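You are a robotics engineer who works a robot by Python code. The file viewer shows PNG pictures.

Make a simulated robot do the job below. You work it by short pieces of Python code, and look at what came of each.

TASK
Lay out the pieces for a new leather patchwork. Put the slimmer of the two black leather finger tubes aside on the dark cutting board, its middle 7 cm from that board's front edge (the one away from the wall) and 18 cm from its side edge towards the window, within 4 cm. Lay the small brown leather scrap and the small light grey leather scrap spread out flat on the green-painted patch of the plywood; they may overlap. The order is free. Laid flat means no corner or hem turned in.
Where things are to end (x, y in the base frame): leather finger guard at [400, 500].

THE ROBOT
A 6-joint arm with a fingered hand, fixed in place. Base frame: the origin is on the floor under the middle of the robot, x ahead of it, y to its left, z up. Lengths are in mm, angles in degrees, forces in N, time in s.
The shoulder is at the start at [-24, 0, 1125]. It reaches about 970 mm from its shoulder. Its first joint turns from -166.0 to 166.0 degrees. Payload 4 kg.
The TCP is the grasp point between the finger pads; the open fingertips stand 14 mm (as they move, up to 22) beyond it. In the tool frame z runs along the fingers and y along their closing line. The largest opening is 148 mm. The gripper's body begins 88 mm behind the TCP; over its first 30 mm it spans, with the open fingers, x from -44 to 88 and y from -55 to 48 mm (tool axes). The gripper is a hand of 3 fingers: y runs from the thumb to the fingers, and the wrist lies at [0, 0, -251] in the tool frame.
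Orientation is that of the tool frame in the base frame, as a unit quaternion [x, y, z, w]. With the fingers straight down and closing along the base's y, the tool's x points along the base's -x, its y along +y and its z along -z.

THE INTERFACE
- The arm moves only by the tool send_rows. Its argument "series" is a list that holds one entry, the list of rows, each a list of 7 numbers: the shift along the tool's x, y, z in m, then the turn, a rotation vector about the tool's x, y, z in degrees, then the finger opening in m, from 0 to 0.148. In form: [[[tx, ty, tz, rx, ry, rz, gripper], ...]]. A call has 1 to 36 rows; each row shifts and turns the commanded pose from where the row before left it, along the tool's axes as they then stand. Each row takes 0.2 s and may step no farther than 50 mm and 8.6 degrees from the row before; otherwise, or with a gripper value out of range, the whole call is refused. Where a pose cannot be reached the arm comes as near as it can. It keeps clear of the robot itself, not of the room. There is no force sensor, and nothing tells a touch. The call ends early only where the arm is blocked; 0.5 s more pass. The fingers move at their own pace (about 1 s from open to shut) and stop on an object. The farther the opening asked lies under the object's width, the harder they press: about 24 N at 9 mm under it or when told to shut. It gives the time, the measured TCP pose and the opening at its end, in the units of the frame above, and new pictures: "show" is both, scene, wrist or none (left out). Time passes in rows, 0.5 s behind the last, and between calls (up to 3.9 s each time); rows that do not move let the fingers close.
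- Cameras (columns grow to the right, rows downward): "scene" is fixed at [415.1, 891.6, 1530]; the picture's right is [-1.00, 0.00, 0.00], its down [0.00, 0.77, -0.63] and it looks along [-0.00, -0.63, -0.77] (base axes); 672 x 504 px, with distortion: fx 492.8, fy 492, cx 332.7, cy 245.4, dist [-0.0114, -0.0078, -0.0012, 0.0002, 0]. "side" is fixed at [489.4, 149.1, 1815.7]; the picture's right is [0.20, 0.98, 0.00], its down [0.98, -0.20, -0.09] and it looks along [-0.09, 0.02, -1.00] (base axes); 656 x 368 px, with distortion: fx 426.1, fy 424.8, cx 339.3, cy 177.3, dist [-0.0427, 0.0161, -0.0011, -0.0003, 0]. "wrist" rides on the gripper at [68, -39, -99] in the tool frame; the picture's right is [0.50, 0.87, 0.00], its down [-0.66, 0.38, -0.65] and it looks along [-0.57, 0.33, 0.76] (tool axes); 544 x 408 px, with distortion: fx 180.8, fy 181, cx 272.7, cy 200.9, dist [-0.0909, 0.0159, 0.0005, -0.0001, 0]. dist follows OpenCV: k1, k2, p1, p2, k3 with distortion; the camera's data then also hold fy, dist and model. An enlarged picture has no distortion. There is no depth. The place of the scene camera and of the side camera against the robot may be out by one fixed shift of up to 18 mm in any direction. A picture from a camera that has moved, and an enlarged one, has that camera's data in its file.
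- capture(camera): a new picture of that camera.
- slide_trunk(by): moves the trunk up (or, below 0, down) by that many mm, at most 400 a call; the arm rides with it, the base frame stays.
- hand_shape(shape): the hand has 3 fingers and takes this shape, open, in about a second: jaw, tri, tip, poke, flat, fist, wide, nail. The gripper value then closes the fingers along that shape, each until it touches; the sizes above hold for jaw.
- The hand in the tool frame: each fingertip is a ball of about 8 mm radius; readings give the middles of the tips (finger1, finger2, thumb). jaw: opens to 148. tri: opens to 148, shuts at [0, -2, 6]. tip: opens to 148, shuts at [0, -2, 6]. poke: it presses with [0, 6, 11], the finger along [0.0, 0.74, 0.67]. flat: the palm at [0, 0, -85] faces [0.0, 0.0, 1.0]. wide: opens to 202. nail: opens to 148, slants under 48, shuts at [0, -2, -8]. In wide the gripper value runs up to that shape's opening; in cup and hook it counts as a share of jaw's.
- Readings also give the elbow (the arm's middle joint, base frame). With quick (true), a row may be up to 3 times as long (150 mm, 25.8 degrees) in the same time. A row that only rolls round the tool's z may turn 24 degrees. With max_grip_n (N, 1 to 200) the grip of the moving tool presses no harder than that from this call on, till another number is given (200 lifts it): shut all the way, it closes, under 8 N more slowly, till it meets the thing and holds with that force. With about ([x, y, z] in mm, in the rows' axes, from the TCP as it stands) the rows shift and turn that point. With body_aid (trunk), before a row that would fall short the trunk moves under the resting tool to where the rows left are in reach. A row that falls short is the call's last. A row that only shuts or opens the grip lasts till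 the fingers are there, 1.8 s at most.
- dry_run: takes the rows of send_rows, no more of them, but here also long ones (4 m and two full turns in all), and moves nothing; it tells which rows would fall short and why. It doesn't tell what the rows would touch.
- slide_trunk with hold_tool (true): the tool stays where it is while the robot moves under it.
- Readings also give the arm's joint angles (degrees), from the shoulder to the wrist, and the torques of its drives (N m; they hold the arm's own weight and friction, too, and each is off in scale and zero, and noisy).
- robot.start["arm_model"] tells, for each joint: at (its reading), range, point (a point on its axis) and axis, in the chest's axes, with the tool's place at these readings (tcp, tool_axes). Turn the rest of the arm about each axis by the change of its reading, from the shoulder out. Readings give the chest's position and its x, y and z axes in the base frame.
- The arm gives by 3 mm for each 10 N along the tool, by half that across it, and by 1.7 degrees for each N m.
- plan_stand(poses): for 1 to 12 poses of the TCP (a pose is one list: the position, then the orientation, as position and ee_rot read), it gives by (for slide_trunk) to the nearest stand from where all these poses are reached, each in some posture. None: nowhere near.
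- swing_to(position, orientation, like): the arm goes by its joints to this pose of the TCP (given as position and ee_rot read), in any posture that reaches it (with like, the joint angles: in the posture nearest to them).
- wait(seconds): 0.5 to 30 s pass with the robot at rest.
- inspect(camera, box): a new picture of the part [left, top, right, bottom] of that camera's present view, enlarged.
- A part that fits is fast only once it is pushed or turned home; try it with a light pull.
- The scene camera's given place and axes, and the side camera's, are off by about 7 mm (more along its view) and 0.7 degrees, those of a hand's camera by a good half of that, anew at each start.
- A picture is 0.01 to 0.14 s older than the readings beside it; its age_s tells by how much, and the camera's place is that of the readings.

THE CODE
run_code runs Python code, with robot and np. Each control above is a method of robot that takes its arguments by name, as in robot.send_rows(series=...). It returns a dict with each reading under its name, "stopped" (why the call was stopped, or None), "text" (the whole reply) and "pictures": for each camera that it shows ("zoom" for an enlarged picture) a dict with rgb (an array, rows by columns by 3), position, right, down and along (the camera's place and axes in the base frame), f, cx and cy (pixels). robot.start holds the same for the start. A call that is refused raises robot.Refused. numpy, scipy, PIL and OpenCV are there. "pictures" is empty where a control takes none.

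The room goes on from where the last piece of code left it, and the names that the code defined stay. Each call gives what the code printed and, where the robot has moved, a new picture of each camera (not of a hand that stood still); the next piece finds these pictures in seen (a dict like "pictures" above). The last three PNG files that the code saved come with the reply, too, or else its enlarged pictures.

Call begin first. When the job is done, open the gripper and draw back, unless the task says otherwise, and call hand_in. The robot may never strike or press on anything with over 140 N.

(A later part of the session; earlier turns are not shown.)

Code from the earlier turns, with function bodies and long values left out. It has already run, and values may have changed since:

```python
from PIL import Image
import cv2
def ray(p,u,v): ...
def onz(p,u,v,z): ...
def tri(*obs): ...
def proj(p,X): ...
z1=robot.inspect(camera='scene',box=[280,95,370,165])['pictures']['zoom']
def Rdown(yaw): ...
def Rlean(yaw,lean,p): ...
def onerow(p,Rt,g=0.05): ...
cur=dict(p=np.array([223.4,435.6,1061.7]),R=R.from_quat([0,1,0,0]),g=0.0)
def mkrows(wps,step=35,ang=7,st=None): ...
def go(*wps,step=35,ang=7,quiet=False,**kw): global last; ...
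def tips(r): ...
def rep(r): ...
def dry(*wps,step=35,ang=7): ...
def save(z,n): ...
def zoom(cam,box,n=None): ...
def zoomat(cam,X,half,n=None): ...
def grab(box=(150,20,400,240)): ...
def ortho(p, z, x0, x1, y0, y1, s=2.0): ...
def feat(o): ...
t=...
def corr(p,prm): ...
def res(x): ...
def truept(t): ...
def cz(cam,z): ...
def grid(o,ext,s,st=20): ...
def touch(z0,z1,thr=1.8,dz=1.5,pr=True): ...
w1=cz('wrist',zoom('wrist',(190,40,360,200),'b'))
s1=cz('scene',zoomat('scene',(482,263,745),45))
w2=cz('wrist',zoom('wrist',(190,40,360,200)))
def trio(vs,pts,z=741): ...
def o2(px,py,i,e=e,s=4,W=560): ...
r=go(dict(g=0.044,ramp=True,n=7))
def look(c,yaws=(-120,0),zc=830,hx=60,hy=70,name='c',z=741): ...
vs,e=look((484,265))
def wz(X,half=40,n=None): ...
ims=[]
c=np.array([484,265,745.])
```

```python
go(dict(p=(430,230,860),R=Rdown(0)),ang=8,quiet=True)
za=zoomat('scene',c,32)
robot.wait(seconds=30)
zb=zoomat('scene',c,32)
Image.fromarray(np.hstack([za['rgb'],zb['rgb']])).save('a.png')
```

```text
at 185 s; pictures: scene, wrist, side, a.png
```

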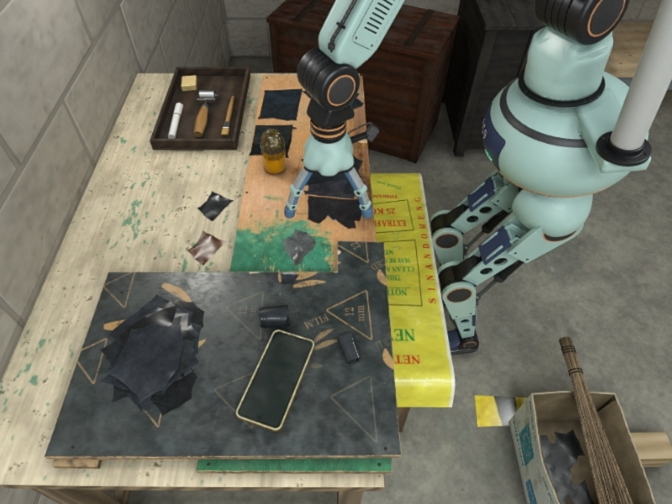

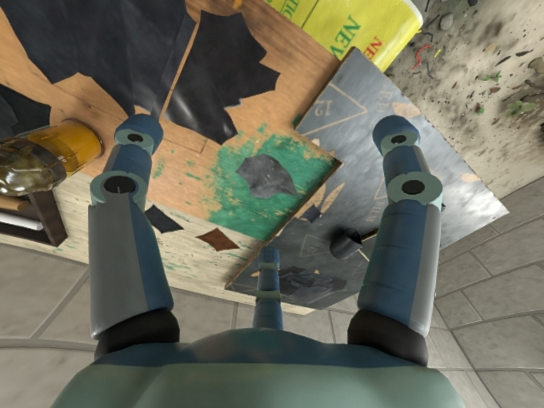

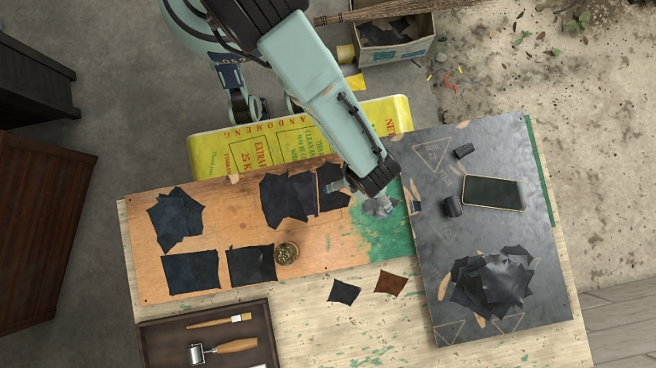

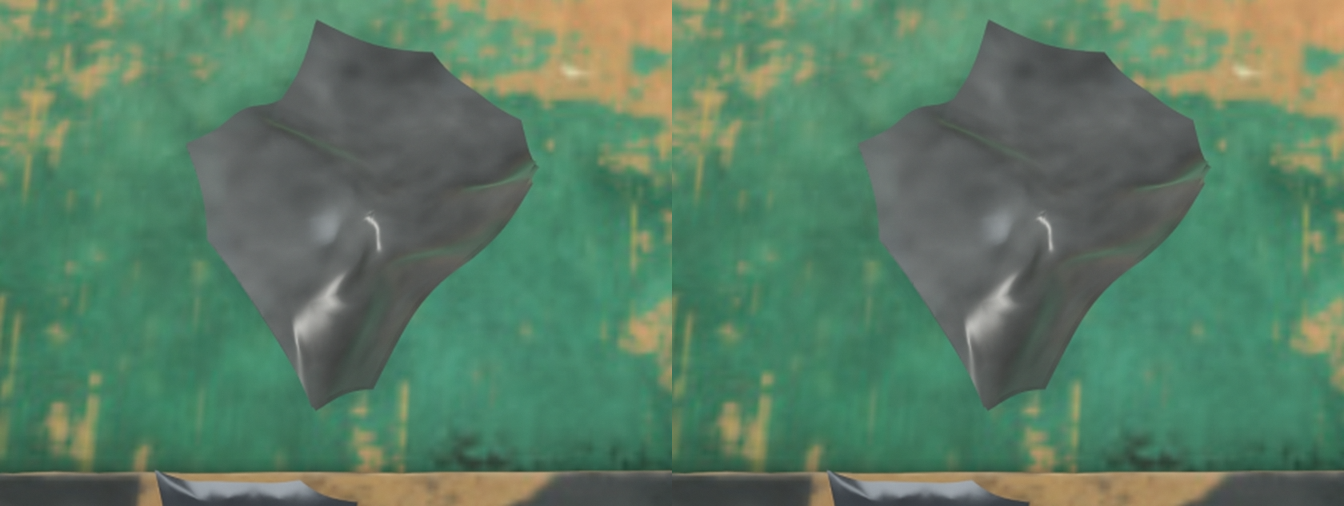

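```python
from scipy import ndimage as ndi
def survey(c,yaws=(-150,-90,-30,30,80),zc=825,off=0):
    vs=[]
    go(dict(p=(cur['p'][0],cur['p'][1],max(cur['p'][2],800))),step=15,quiet=True)
    ycur=(cur['R']*Rdown(0).inv()).as_rotvec(degrees=True)[2]
    yaws=sorted(yaws); 
    if abs(ycur-yaws[-1])<abs(ycur-yaws[0]): yaws=yaws[::-1]
    for y in yaws:
        go(dict(p=(c[0],c[1],zc),R=Rdown(y),g=0.12),ang=8.4,quiet=True);robot.wait(seconds=0.5)
        vs.append(cz('wrist',zoom('wrist',(180,50,364,190))))
    return vs
def seg_grey(v,c):
    im=cv2.GaussianBlur(v['rgb'],(0,0),0.8).astype(float);r_,g_,b_=im[...,0],im[...,1],im[...,2];t=im.sum(2)/3+10
    m=(np.abs(r_-g_)/t<0.17)&(np.abs(g_-b_)/t<0.2)
    m=ndi.binary_opening(m,iterations=1);lab,n=ndi.label(m);u,w=proj(v,c)[0].astype(int)
    ids=lab[max(w-8,0):w+8,max(u-8,0):u+8].ravel();k=np.bincount(ids[ids>0]).argmax()
    return ndi.binary_fill_holes(lab==k)
vs=survey(c)
ims=[]
for v in vs:
    m=seg_grey(v,c);im=v['rgb'].copy();im[m^ndi.binary_erosion(m)]=(255,0,0);ims.append(im)
ims.append(ims[0]*0)
Image.fromarray(np.vstack([np.hstack(ims[:3]),np.hstack(ims[3:])])).save('a.png')
```

```text
at 198 s; pictures: scene, wrist, side, a.png
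```

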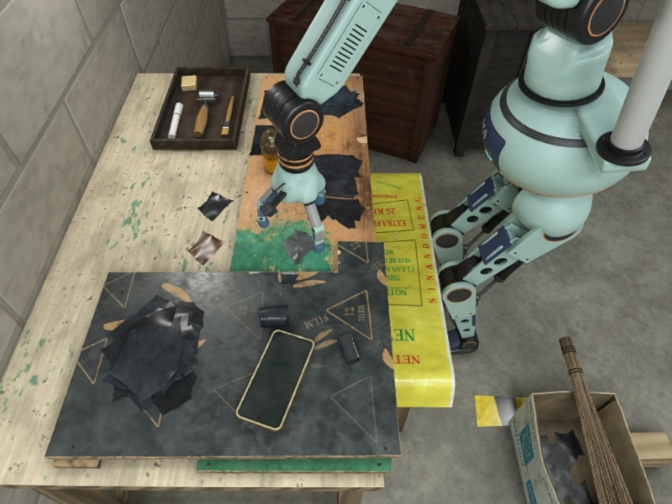

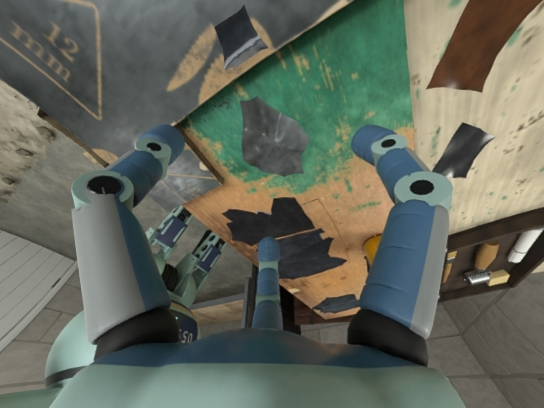

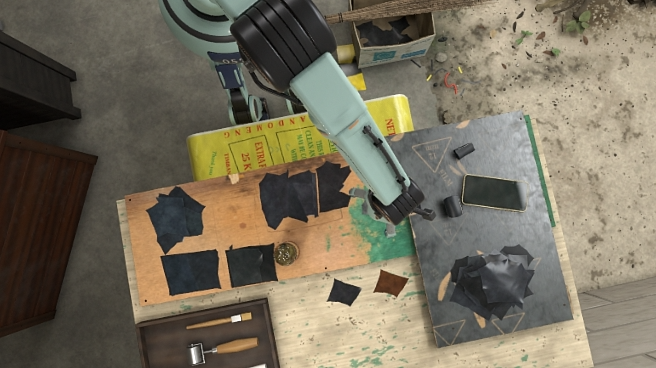

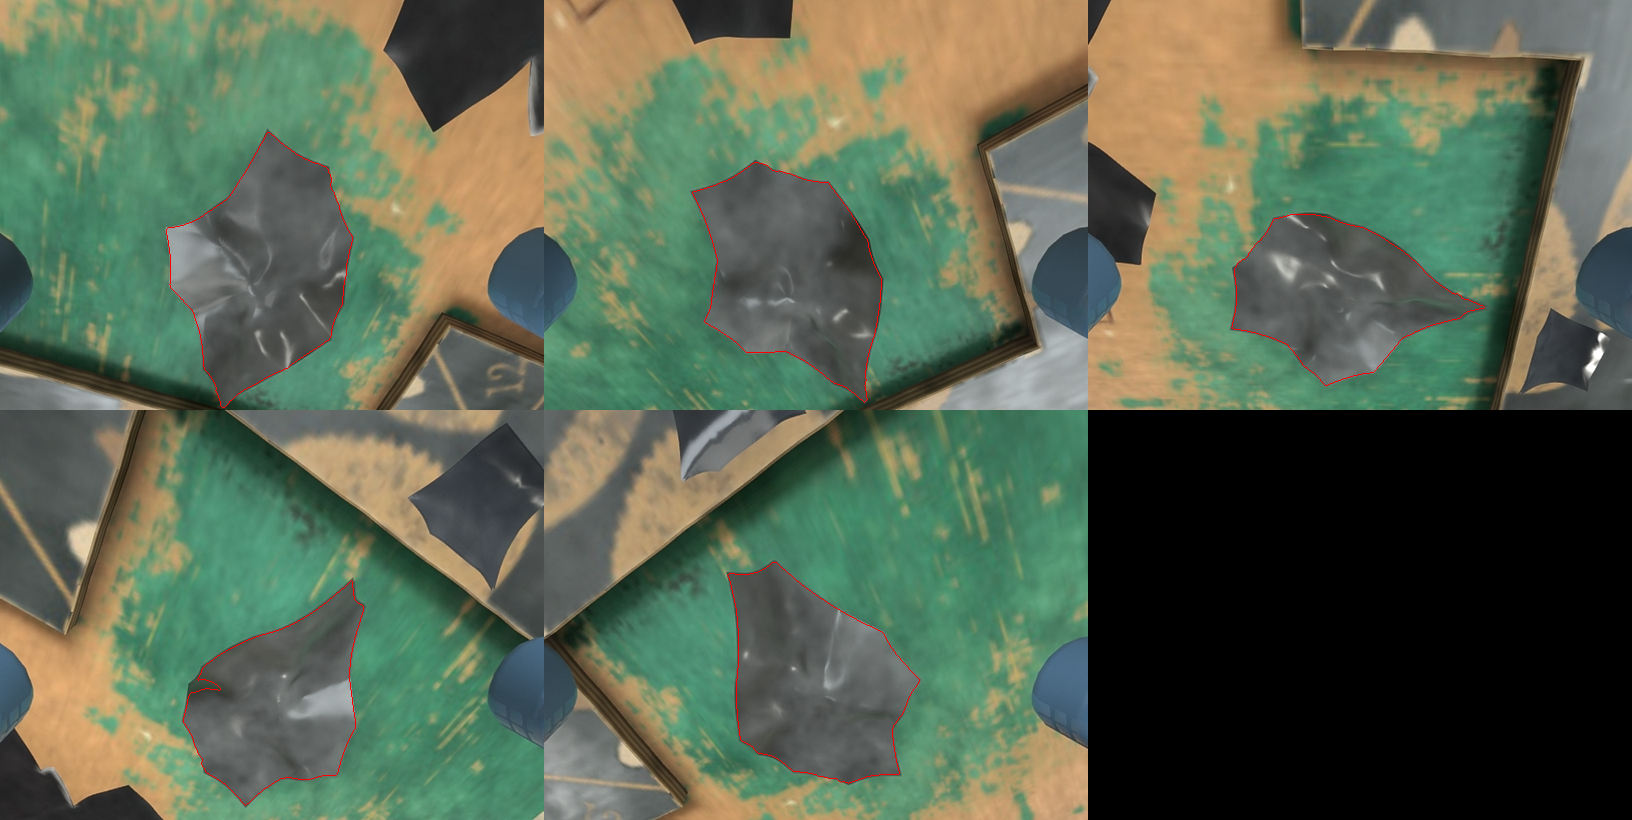

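```python
def pj(p,X):
    X=X-np.array(p['position']);cz_=X@np.array(p['along'])
    return p['f']*(X@np.array(p['right']))/cz_+p['cx'],p['f']*(X@np.array(p['down']))/cz_+p['cy'],cz_
def edge3d(vs,c,seg=seg_grey,z0=736,z1=775,name='a',pr=True):
    sd=[]
    for v in vs:
        m=seg(v,c);sd.append(ndi.distance_transform_edt(~m)-ndi.distance_transform_edt(m))
    out=[]
    for a in range(0,360,5):
        rr,zz=np.meshgrid(np.arange(10,70,0.5),np.arange(z0,z1,0.5))
        X=np.stack([c[0]+rr.ravel()*np.cos(np.radians(a)),c[1]+rr.ravel()*np.sin(np.radians(a)),zz.ravel()],1)
        cost=0
        for v,s_ in zip(vs,sd):
            u,w,d=pj(v,X);val=ndi.map_coordinates(s_,[w,u],order=1,mode='nearest')*d/v['f']
            cost=cost+np.where(val>0,val**2,np.minimum(val**2,4+0.3*np.abs(val)))
        k=cost.argmin();out.append(np.r_[X[k],np.sqrt(cost[k]/len(vs))])
    out=np.array(out)
    e=(c[0]-60,c[0]+60,c[1]-70,c[1]+70);im=grid(ortho(vs[len(vs)//2],741,*e,s=6),e,6)
    for i,(x,y,z,q) in enumerate(out):
        p=(int((y-e[2])*6),int((x-e[0])*6));cv2.circle(im,p,2,(255,255,255),-1)
        if i%2==0: cv2.putText(im,'%d'%round(z-740),p,0,0.55,(255,0,255) if q<1.2 else (0,0,0),2)
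    Image.fromarray(im).save(name+'.png')
    x,y=out[:,0],out[:,1];print('area',0.5*abs(np.dot(x,np.roll(y,1))-np.dot(y,np.roll(x,1))),'max h',out[:,2].max()-740,'mean h',out[:,2].mean()-740)
    return out
o=edge3d(vs,c)
P0=np.array([(444,-166),(454,-144),(476,-131),(475.5,-110),(464,-87),(460,-67),(443,-57),(423,-78),(404.5,-98),(402.5,-114),(406,-137),(421,-158)])
print(cv2.contourArea(P0.astype(np.float32)))
```

```text
area 4186.8856203220785 max h 21.5 mean h 9.826388888888914
5207.75
at 198 s; pictures: a.png
```

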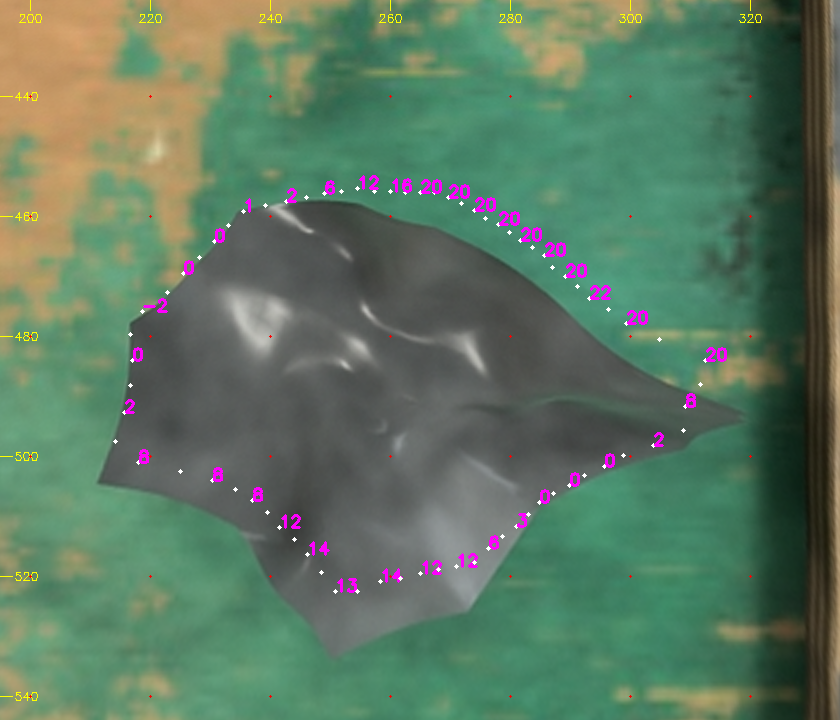

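```python
cc=(488,263)
go(dict(p=(*cc,810),R=Rdown(-15),g=0.022),ang=8)
go(dict(p=(*cc,777)),step=10)
ims=[]
r=go(dict(p=(*cc,768),g=0.028,ramp=True),step=3);ims.append(zoom('wrist',(200,110,340,230))['rgb'])
r=go(dict(p=(*cc,761),g=0.036,ramp=True),step=2.5);ims.append(zoom('wrist',(200,110,340,230))['rgb'])
r=go(dict(p=(*cc,755.5),g=0.040,ramp=True),step=2);print(tips(r));ims.append(zoom('wrist',(200,110,340,230))['rgb'])
ims.append(zoomat('scene',c,36)['rgb'][48:458,64:608])
Image.fromarray(np.vstack([np.hstack(ims[:2]),np.hstack(ims[2:])])).save('a.png')
```

```text
pos [486.8 262.3 811.6] err [-1.2 -0.7  1.6] rerr [-0.1  0.2  0.1] gap 23.6 tq [-0.3, -20.82, -0.17, -4.9, 0.11, 0.19, 0.15]
pos [488.9 263.4 778.9] err [0.9 0.4 1.9] rerr [-0.1  0.4 -0.3] gap 23.6 tq [-0.36, -20.78, -0.14, -4.42, 0.07, 0.17, 0.19]
pos [487.3 262.9 769.1] err [-0.7 -0.1  1.1] rerr [ 0.   0.3 -0.3] gap 29.1 tq [-0.45, -20.61, -0.17, -4.97, 0.1, 0.13, 0.13]
pos [486.6 261.7 761.6] err [-1.4 -1.3  0.6] rerr [ 0.   0.3 -0.3] gap 36.6 tq [-0.43, -21.06, -0.05, -4.79, 0.11, 0.19, 0.16]
pos [487.4 261.6 756.1] err [-0.6 -1.4  0.6] rerr [ 0.   0.3 -0.3] gap 40.9 tq [-0.39, -20.55, 0.0, -4.92, 0.13, 0.17, 0.15]
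[[467.6 281.4 750.4]
 [514.4 268.2 750.5]
 [480.2 235.  750.3]]
at 206 s; pictures: scene, wrist, side, a.png
```

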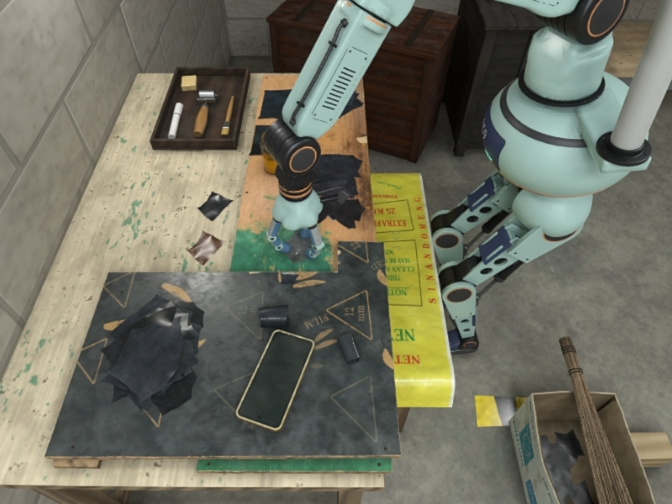

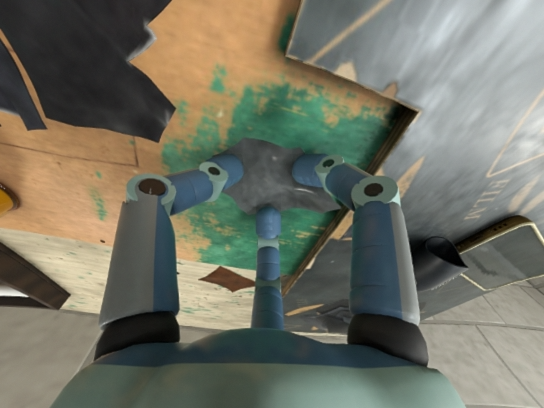

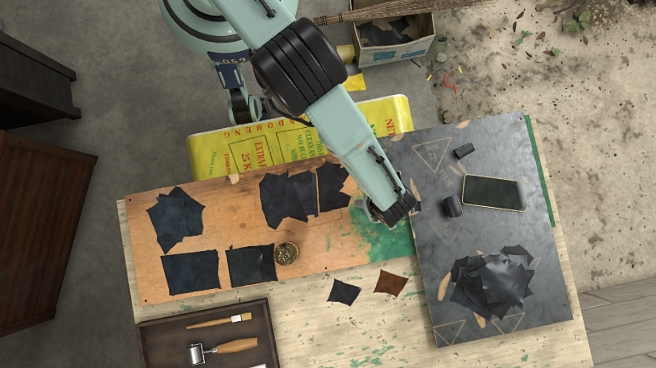

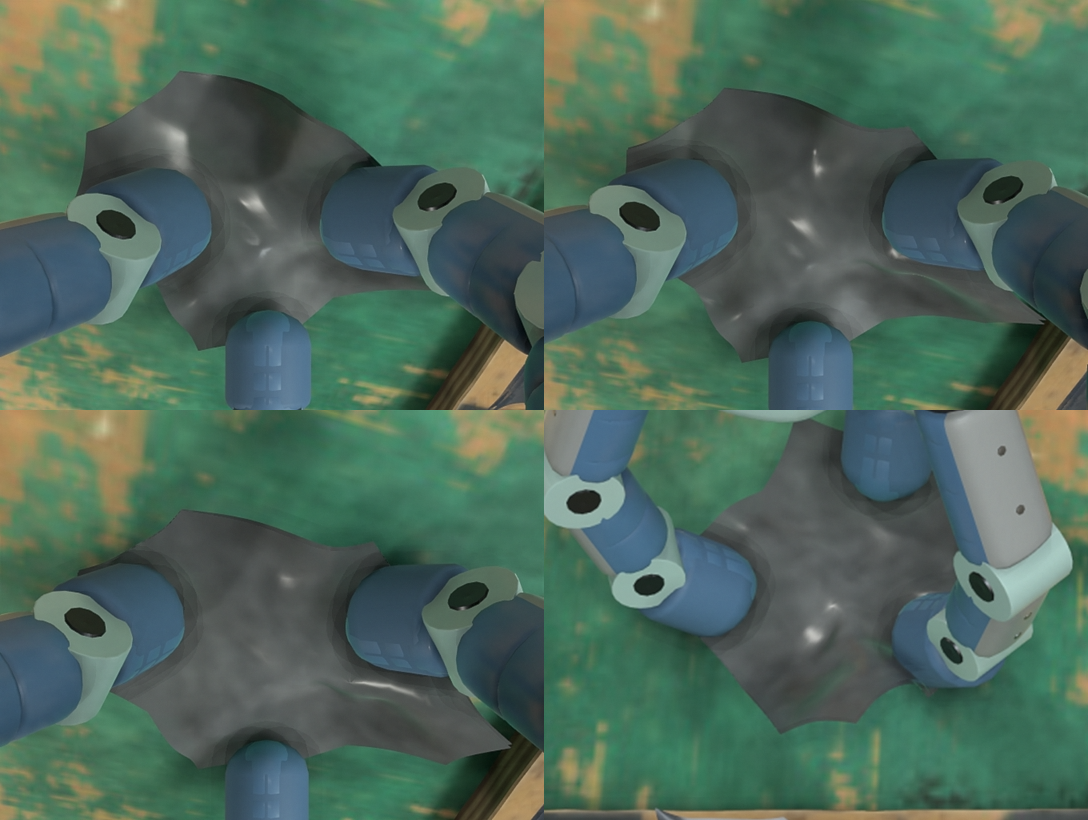

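```python
r=go(dict(p=(*cc,754.5)));robot.wait(seconds=2)
go(dict(p=(*cc,780)),step=4)
vs=survey(c,yaws=(-130,-70,-10,50));o=edge3d(vs,c)
zoomat('scene',c,32,'b')
```

```text
pos [487.1 263.  755.7] err [-0.9  0.   1.2] rerr [ 0.   0.3 -0.3] gap 40.9 tq [-0.22, -20.86, 0.1, -4.56, 0.2, 0.22, 0.1]
pos [487.7 263.5 780.9] err [-0.3  0.5  0.9] rerr [ 0.   0.3 -0.3] gap 41.3 tq [-0.52, -20.44, -0.22, -4.73, 0.18, 0.29, 0.08]
area 4232.5334405861795 max h 18.5 mean h 9.583333333333371
at 220 s; pictures: scene, wrist, side, a.png, b.png
```

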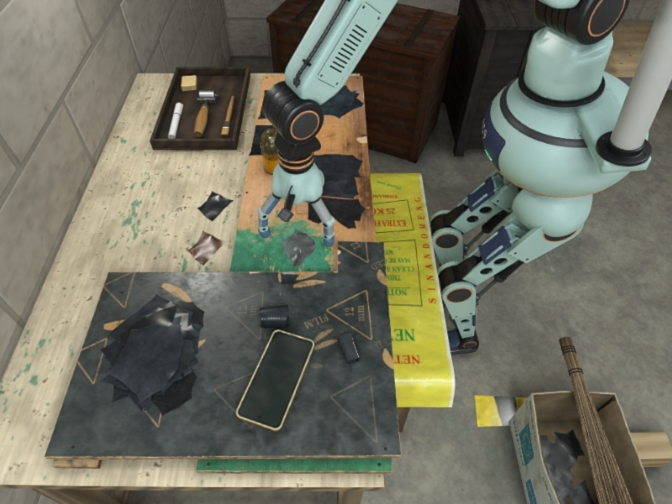

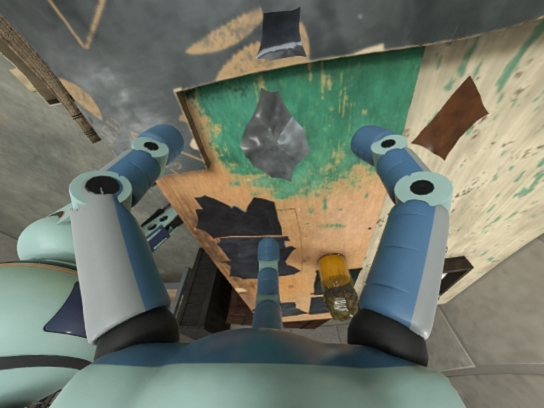

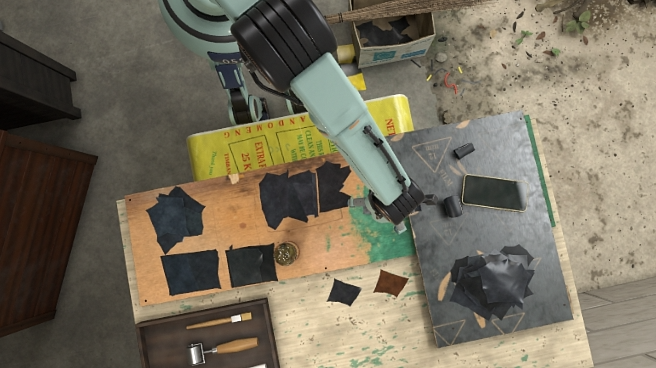

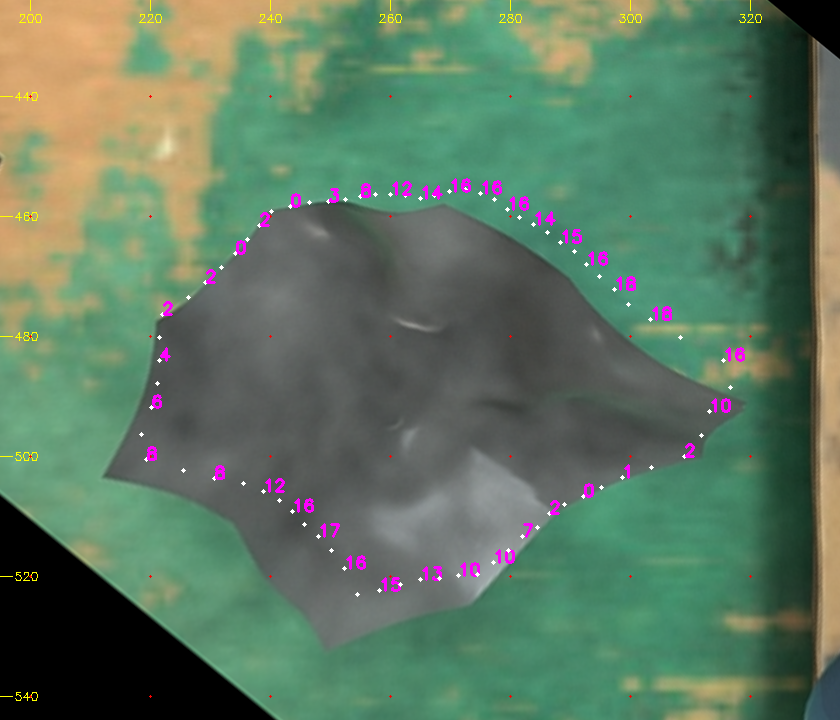

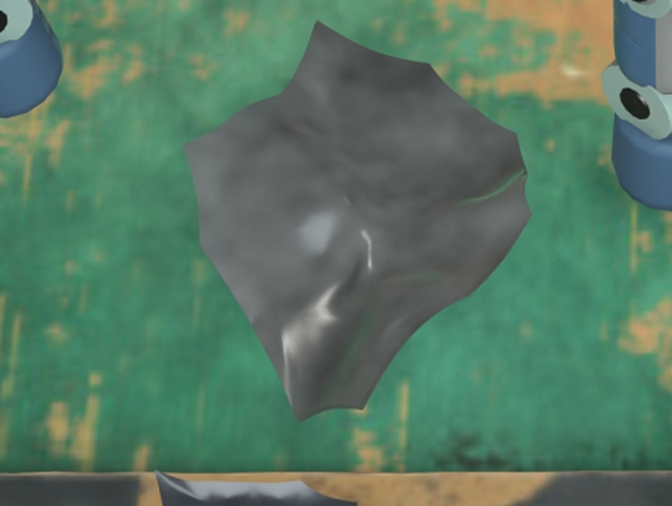

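```python
ims=[];cl=[]
for yaw in (-130,-70,-10,50):
    go(dict(p=(487,263,785),R=Rdown(yaw),g=0.11),ang=8.4,quiet=True);robot.wait(seconds=0.5)
    z=wz((488,265,746),52);cl.append(z)
    im=z['rgb'].astype(float);ims.append(cv2.resize(np.clip((im-40)*2.0,0,255).astype(np.uint8),None,fx=1.4,fy=1.4,interpolation=cv2.INTER_CUBIC))
Image.fromarray(np.vstack([np.hstack(ims[:2]),np.hstack(ims[2:])])).save('a.png')
```

```text
at 229 s; pictures: scene, wrist, side, a.png
```

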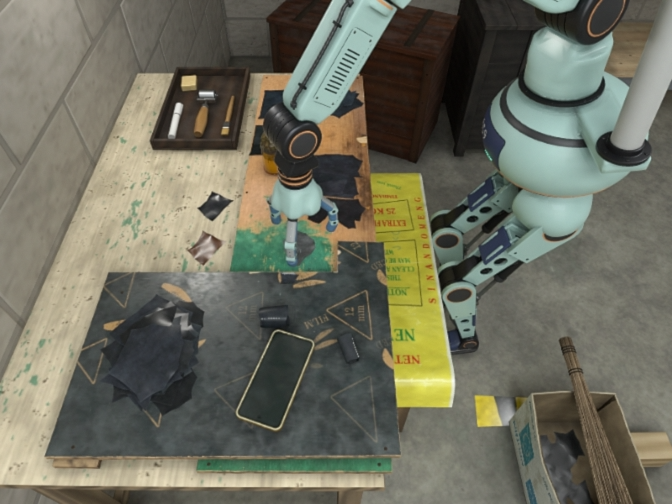

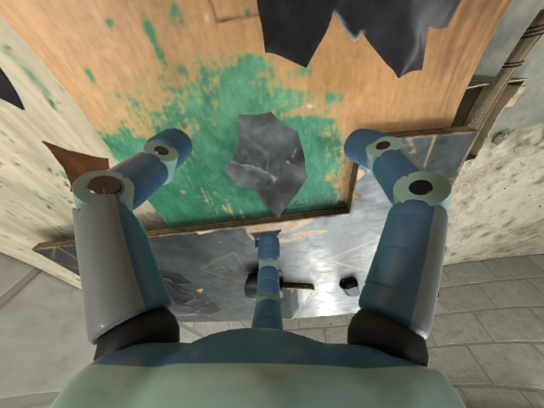

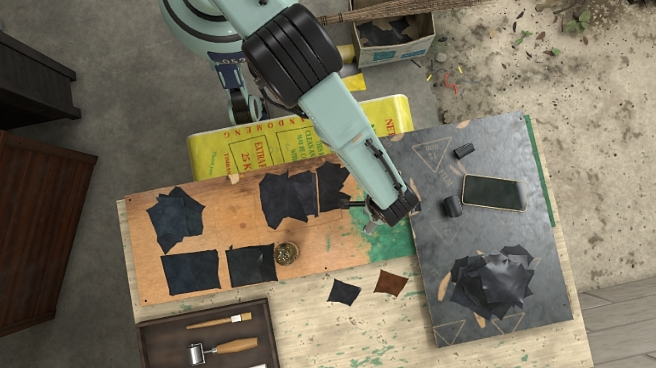

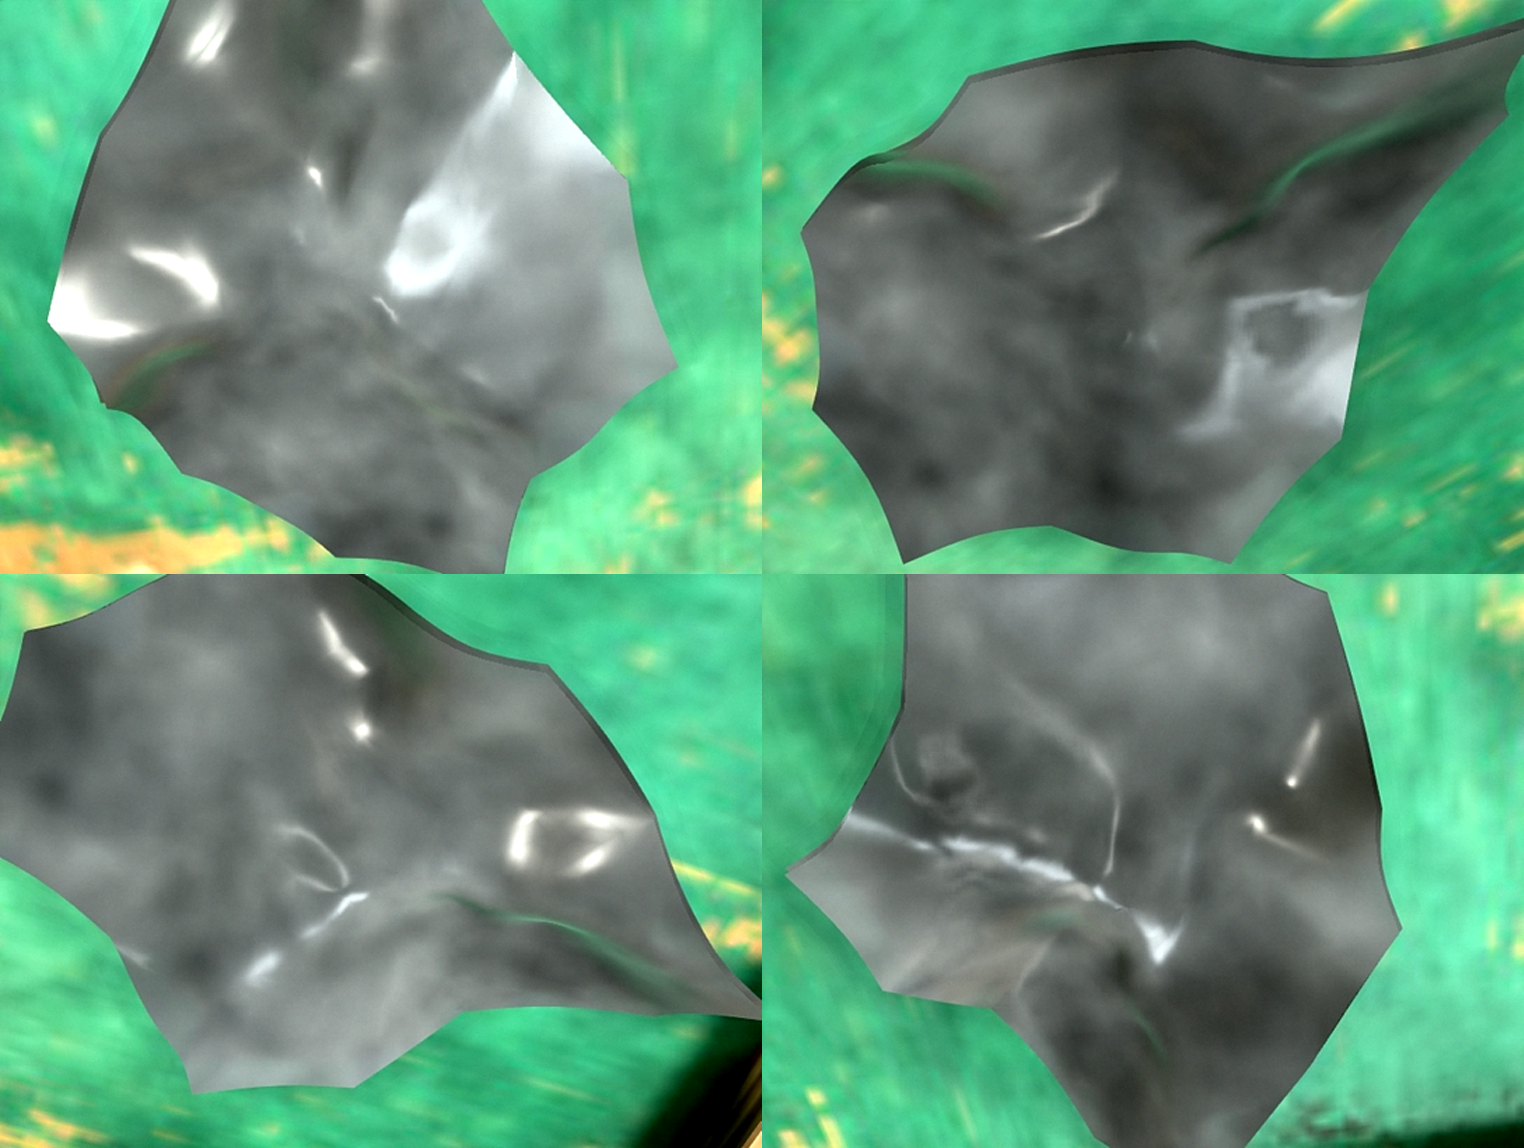

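```python
import matplotlib
def dense(vs,c,segf=seg_grey,s=2.0,z0=738,z1=766,hx=45,hy=62):
    e=(c[0]-hx,c[0]+hx,c[1]-hy,c[1]+hy);zs=np.arange(z0,z1,0.75);costs=[];cols=[]
    ms=[dict(v,rgb=(segf(v,c)*255).astype(np.uint8)) for v in vs]
    for z in zs:
        G=[];M=[];I=[]
        for v,m in zip(vs,ms):
            o=ortho(v,z,*e,s=s).astype(np.float32);mm=(ortho(m,z,*e,s=s)>200)
            g=np.log(o.mean(2)+5);w=mm.astype(np.float32)
            hp=cv2.GaussianBlur(g*w,(0,0),1.2)/(cv2.GaussianBlur(w,(0,0),1.2)+1e-3)-cv2.GaussianBlur(g*w,(0,0),5)/(cv2.GaussianBlur(w,(0,0),5)+1e-3)
            G.append(np.where(mm,hp,np.nan));M.append(mm);I.append(np.where(mm,o.mean(2),np.nan))
        G=np.array(G);import warnings
        with warnings.catch_warnings():
            warnings.simplefilter('ignore')
            med=np.nanmedian(G,0);d=np.minimum(np.abs(G-med),0.025);cost=np.nanmean(d,0);cols.append(np.nanmedian(I,0))
        n=np.sum(M,0);cost=np.where(n>=len(vs)-3,cost,0.02)
        costs.append(cv2.GaussianBlur(np.nan_to_num(cost,nan=0.02).astype(np.float32),(0,0),4))
    costs=np.array(costs);k=ndi.median_filter(costs.argmin(0),7);Z=zs[k];col=np.take_along_axis(np.array(cols),k[None],0)[0]
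    return e,Z,costs.min(0),col
e,Z,cm,col=dense(vs+cl,c)
Zc=cv2.applyColorMap(np.clip((Z-738)/24*255,0,255).astype(np.uint8),cv2.COLORMAP_TURBO)[...,::-1].copy();Zc[cm>0.016]=0
im=grid(cv2.resize(Zc,None,fx=3,fy=3),e,6)
for i in range(5,Z.shape[0],14):
    for j in range(5,Z.shape[1],14):
        if cm[i,j]<0.016: cv2.putText(im,'%d'%round(Z[i,j]-740),(j*3-8,i*3+5),0,0.45,(255,255,255),1)
t=cv2.resize(np.clip((np.nan_to_num(col)-60)*4,0,255).astype(np.uint8),None,fx=3,fy=3)
Image.fromarray(np.hstack([im,np.dstack([t]*3)])).save('a.png')
```

```text
Traceback (most recent call last):
  File "code34", line 2, in <module>
    import matplotlib
ModuleNotFoundError: No module named 'matplotlib'
at 229 s; pictures: none, as the robot has not moved
```

```python
import warnings
def dense(vs,c,segf=seg_grey,s=2.0,z0=738,z1=766,hx=45,hy=62):
    e=(c[0]-hx,c[0]+hx,c[1]-hy,c[1]+hy);zs=np.arange(z0,z1,0.75);costs=[];cols=[]
    ms=[dict(v,rgb=(segf(v,c)*255).astype(np.uint8)) for v in vs]
    for z in zs:
        G=[];M=[];I=[]
        for v,m in zip(vs,ms):
            o=ortho(v,z,*e,s=s).astype(np.float32);mm=(ortho(m,z,*e,s=s)>200)
            g=np.log(o.mean(2)+5);w=mm.astype(np.float32)
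            hp=cv2.GaussianBlur(g*w,(0,0),1.2)/(cv2.GaussianBlur(w,(0,0),1.2)+1e-3)-cv2.GaussianBlur(g*w,(0,0),5)/(cv2.GaussianBlur(w,(0,0),5)+1e-3)
            G.append(np.where(mm,hp,np.nan));M.append(mm);I.append(np.where(mm,o.mean(2),np.nan))
        G=np.array(G)
        with warnings.catch_warnings():
            warnings.simplefilter('ignore')
            med=np.nanmedian(G,0);d=np.minimum(np.abs(G-med),0.025);cost=np.nanmean(d,0);cols.append(np.nanmedian(I,0))
        n=np.sum(M,0);cost=np.where(n>=len(vs)-3,cost,0.02)
        costs.append(cv2.GaussianBlur(np.nan_to_num(cost,nan=0.02).astype(np.float32),(0,0),4))
    costs=np.array(costs);k=ndi.median_filter(costs.argmin(0),7);Z=zs[k];col=np.take_along_axis(np.array(cols),k[None],0)[0]
    return e,Z,costs.min(0),col
def showdense(e,Z,cm,col,name='a'):
    Zc=cv2.applyColorMap(np.clip((Z-738)/24*255,0,255).astype(np.uint8),cv2.COLORMAP_TURBO)[...,::-1].copy();Zc[cm>0.016]=0
    im=grid(cv2.resize(Zc,None,fx=3,fy=3),e,6)
    for i in range(5,Z.shape[0],14):
        for j in range(5,Z.shape[1],14):
            if cm[i,j]<0.016: cv2.putText(im,'%d'%round(Z[i,j]-740),(j*3-8,i*3+5),0,0.45,(255,255,255),1)
    t=cv2.resize(np.clip((np.nan_to_num(col)-60)*4,0,255).astype(np.uint8),None,fx=3,fy=3)
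    Image.fromarray(np.hstack([im,np.dstack([t]*3)])).save(name+'.png')
showdense(*dense(vs+cl,c))
```

```text
at 229 s; pictures: a.png
```

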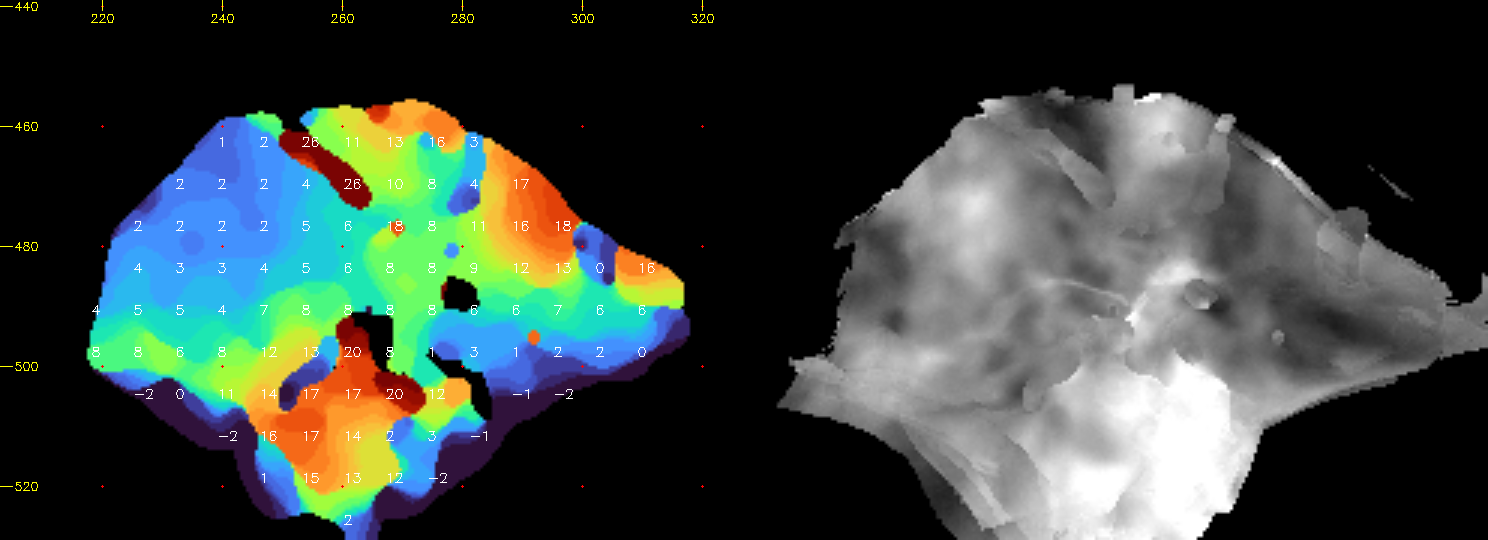

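```python
def enh(o):
    g=o.astype(np.float32).mean(2);g=cv2.GaussianBlur(g,(0,0),2);b=cv2.GaussianBlur(g,(0,0),30)
    return np.dstack([np.clip(128+(g-b)*9,0,255).astype(np.uint8)]*3)
e0=(393,483,-176,-52)
o0=ortho(cz('scene',z1),741,*e0,s=6)
e1=(443,533,203,327)
outs=[grid(enh(o0),e0,6)]+[grid(enh(ortho(v,747,*e1,s=6)),e1,6) for v in (vs[1],vs[2],cl[1])]
Image.fromarray(np.vstack([np.hstack(outs[:2]),np.hstack(outs[2:])])).save('a.png')
```

```text
at 229 s; pictures: a.png
```

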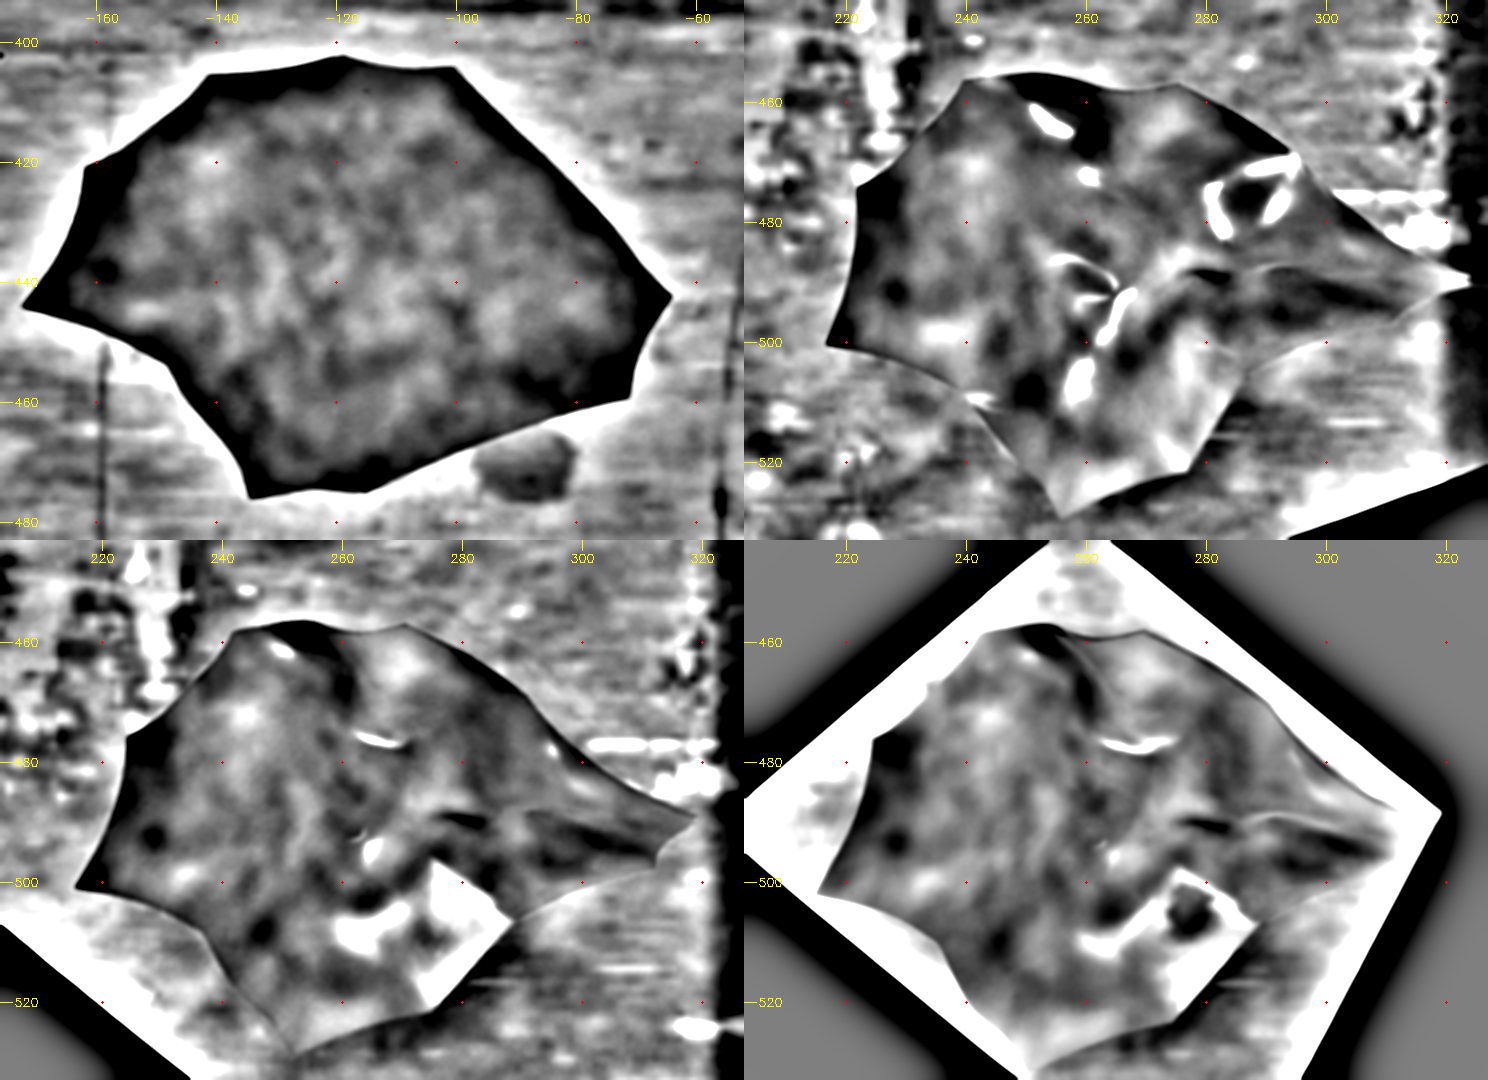

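```python
def rev(cc,yaw,g0,g1,g2,zt=753.5):
    ims=[]
    go(dict(p=(cur['p'][0],cur['p'][1],max(cur['p'][2],790))),quiet=True)
    go(dict(p=(*cc,790),R=Rdown(yaw),g=g0),ang=8.4,quiet=True)
    go(dict(p=(*cc,773)),step=8,quiet=True)
    r=go(dict(p=(*cc,756),g=g1,ramp=True),step=3,quiet=True)
    r=go(dict(p=(*cc,zt)),step=2);print(tips(r));ims.append(zoom('wrist',(200,110,340,230))['rgb'])
    r=go(dict(g=g2,ramp=True,n=3),dict(n=4));print(tips(r));ims.append(zoom('wrist',(200,110,340,230))['rgb'])
    ims.append(zoomat('scene',(*cc,745),36)['rgb'][48:458,64:608])
    r=go(dict(g=g1,ramp=True,n=3));ims.append(zoom('wrist',(200,110,340,230))['rgb'])
    Image.fromarray(np.vstack([np.hstack(ims[:2]),np.hstack(ims[2:])])).save('b.png')
    go(dict(p=(*cc,780)),step=4,quiet=True)
rev((488,265),-42,0.034,0.044,0.033)
vs=survey(c,yaws=(-130,-70,-10,50));o=edge3d(vs,c)
zoomat('scene',c,32,'c')
```

```text
pos [487.7 264.3 755. ] err [-0.3 -0.7  1.5] rerr [-0.1 -0.2  0.4] gap 44.8 tq [-0.4, -19.72, 0.01, -3.83, 0.06, 0.14, 0.17]
[[478.1 293.  750.1]
 [516.5 258.5 749.2]
 [467.7 241.7 749. ]]
pos [487.9 264.2 754.7] err [-0.1 -0.8  1.2] rerr [-0.2 -0.2  0.4] gap 33.8 tq [-0.8, -19.74, -0.17, -3.63, 0.32, 0.13, 0.11]
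[[480.5 285.8 748.4]
 [511.4 259.2 748.6]
 [472.  245.4 748.4]]
pos [488.2 264.7 754.9] err [ 0.2 -0.3  1.4] rerr [-0.  -0.1  0.4] gap 47.6 tq [-0.01, -19.27, -0.13, -3.0, 0.11, 0.41, 0.07]
area 4283.051087976433 max h 17.0 mean h 9.715277777777828
at 252 s; pictures: scene, wrist, side, b.png, a.png, c.png
```

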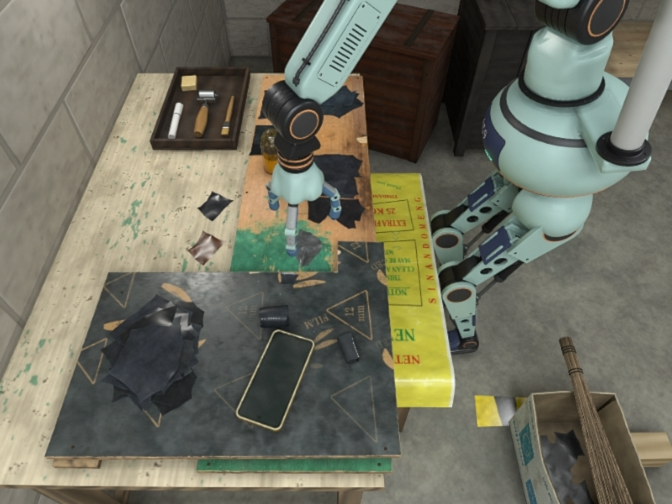

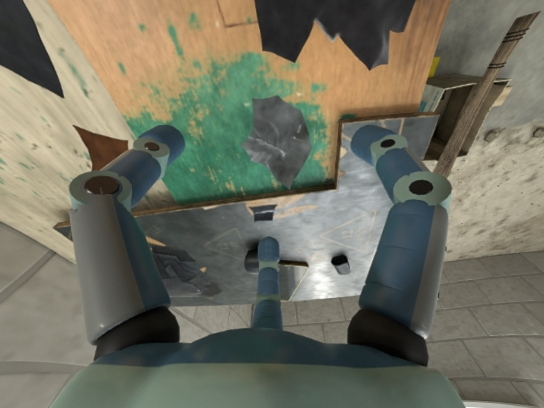

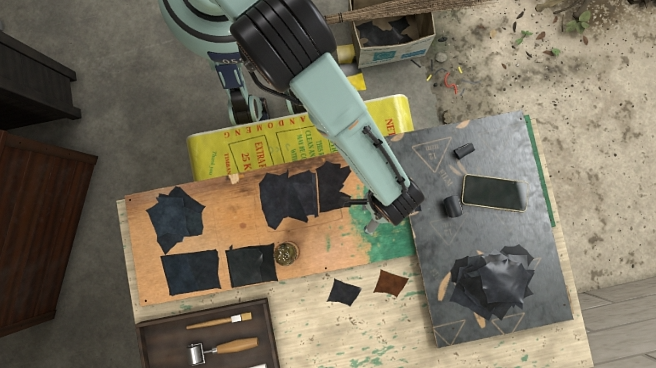

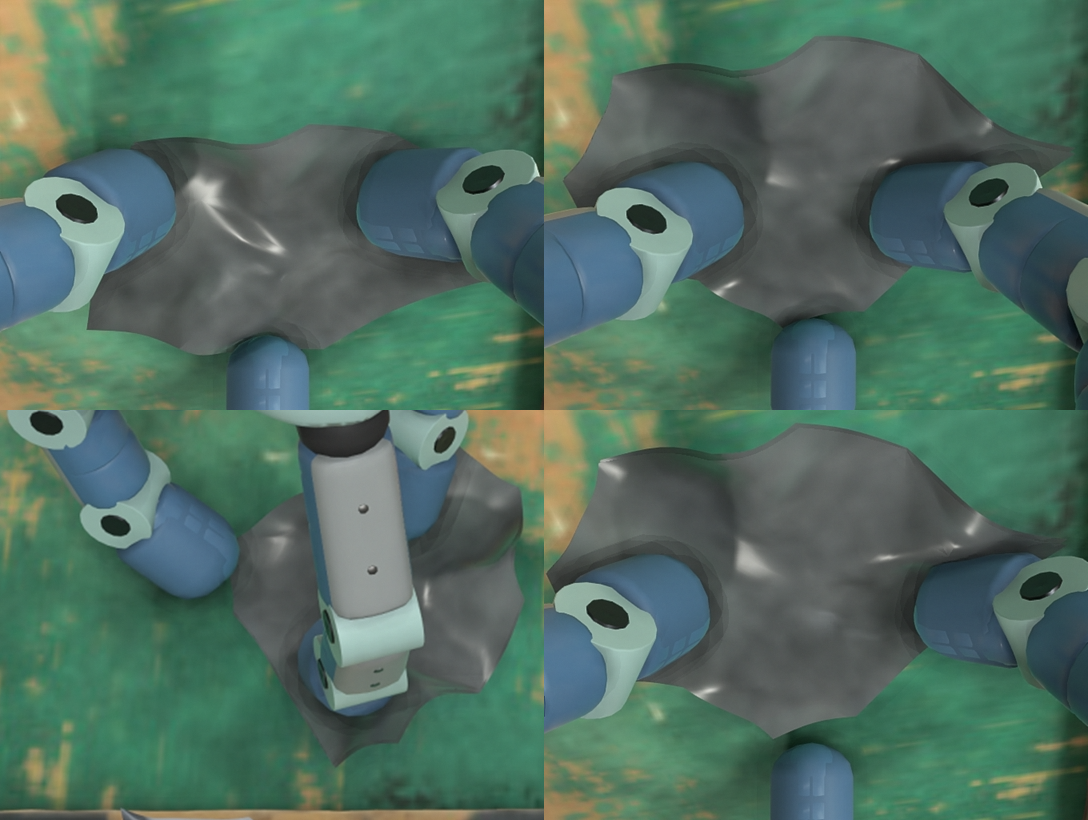

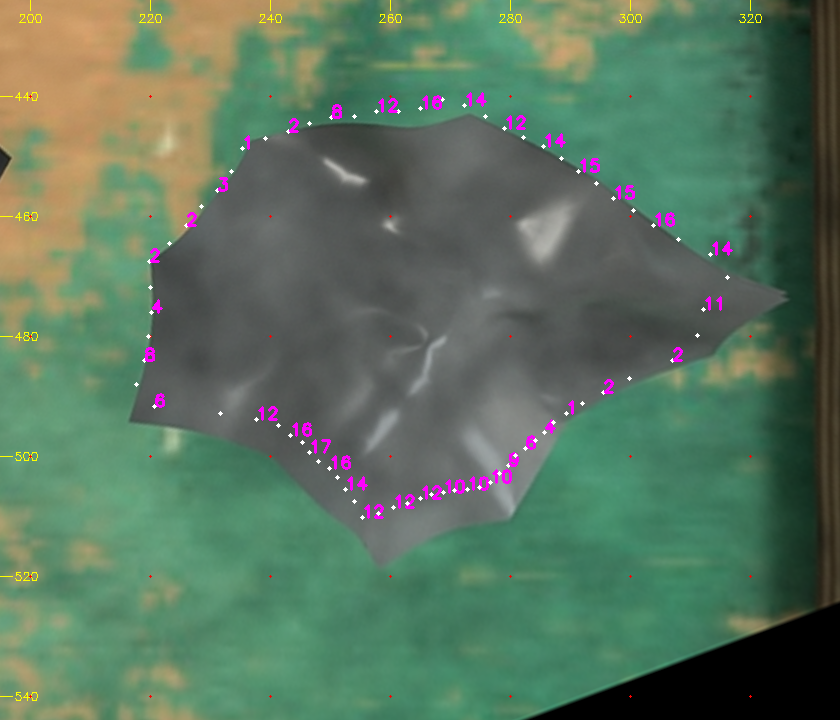

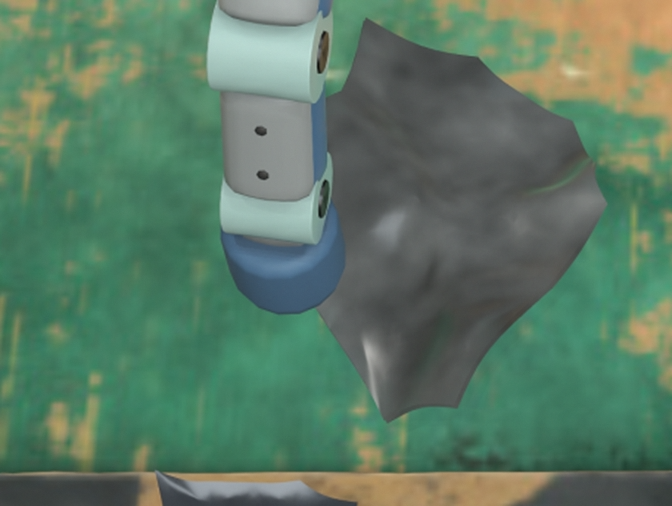

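```python
cc=(469,256)
go(dict(p=(*cc,800),R=Rdown(-35),g=0.038),ang=8.4,quiet=True)
go(dict(p=(*cc,774)),step=8,quiet=True)
r=go(dict(p=(*cc,755.3),g=0.045,ramp=True),step=3);print(tips(r))
a1=zoom('wrist',(190,100,350,250))['rgb']
robot.wait(seconds=30);robot.wait(seconds=30)
a2=zoom('wrist',(190,100,350,250))['rgb']
Image.fromarray(np.hstack([a1,a2])).save('b.png')
go(dict(p=(*cc,780)),step=4,quiet=True)
c=np.array([476,266,745.])
vs=survey(c,yaws=(-130,-70,-10,50));o=edge3d(vs,c)
```

```text
pos [468.9 256.  756.2] err [-0.1  0.   0.9] rerr [-0.1 -0.1  0.1] gap 44.5 tq [-0.05, -20.52, -0.08, -4.06, 0.12, 0.19, 0.13]
[[456.8 282.7 750.2]
 [498.5 253.8 749.3]
 [451.7 231.2 750.3]]
area 4276.503512802534 max h 20.5 mean h 8.888888888888914
at 330 s; pictures: scene, wrist, side, b.png, a.png
```

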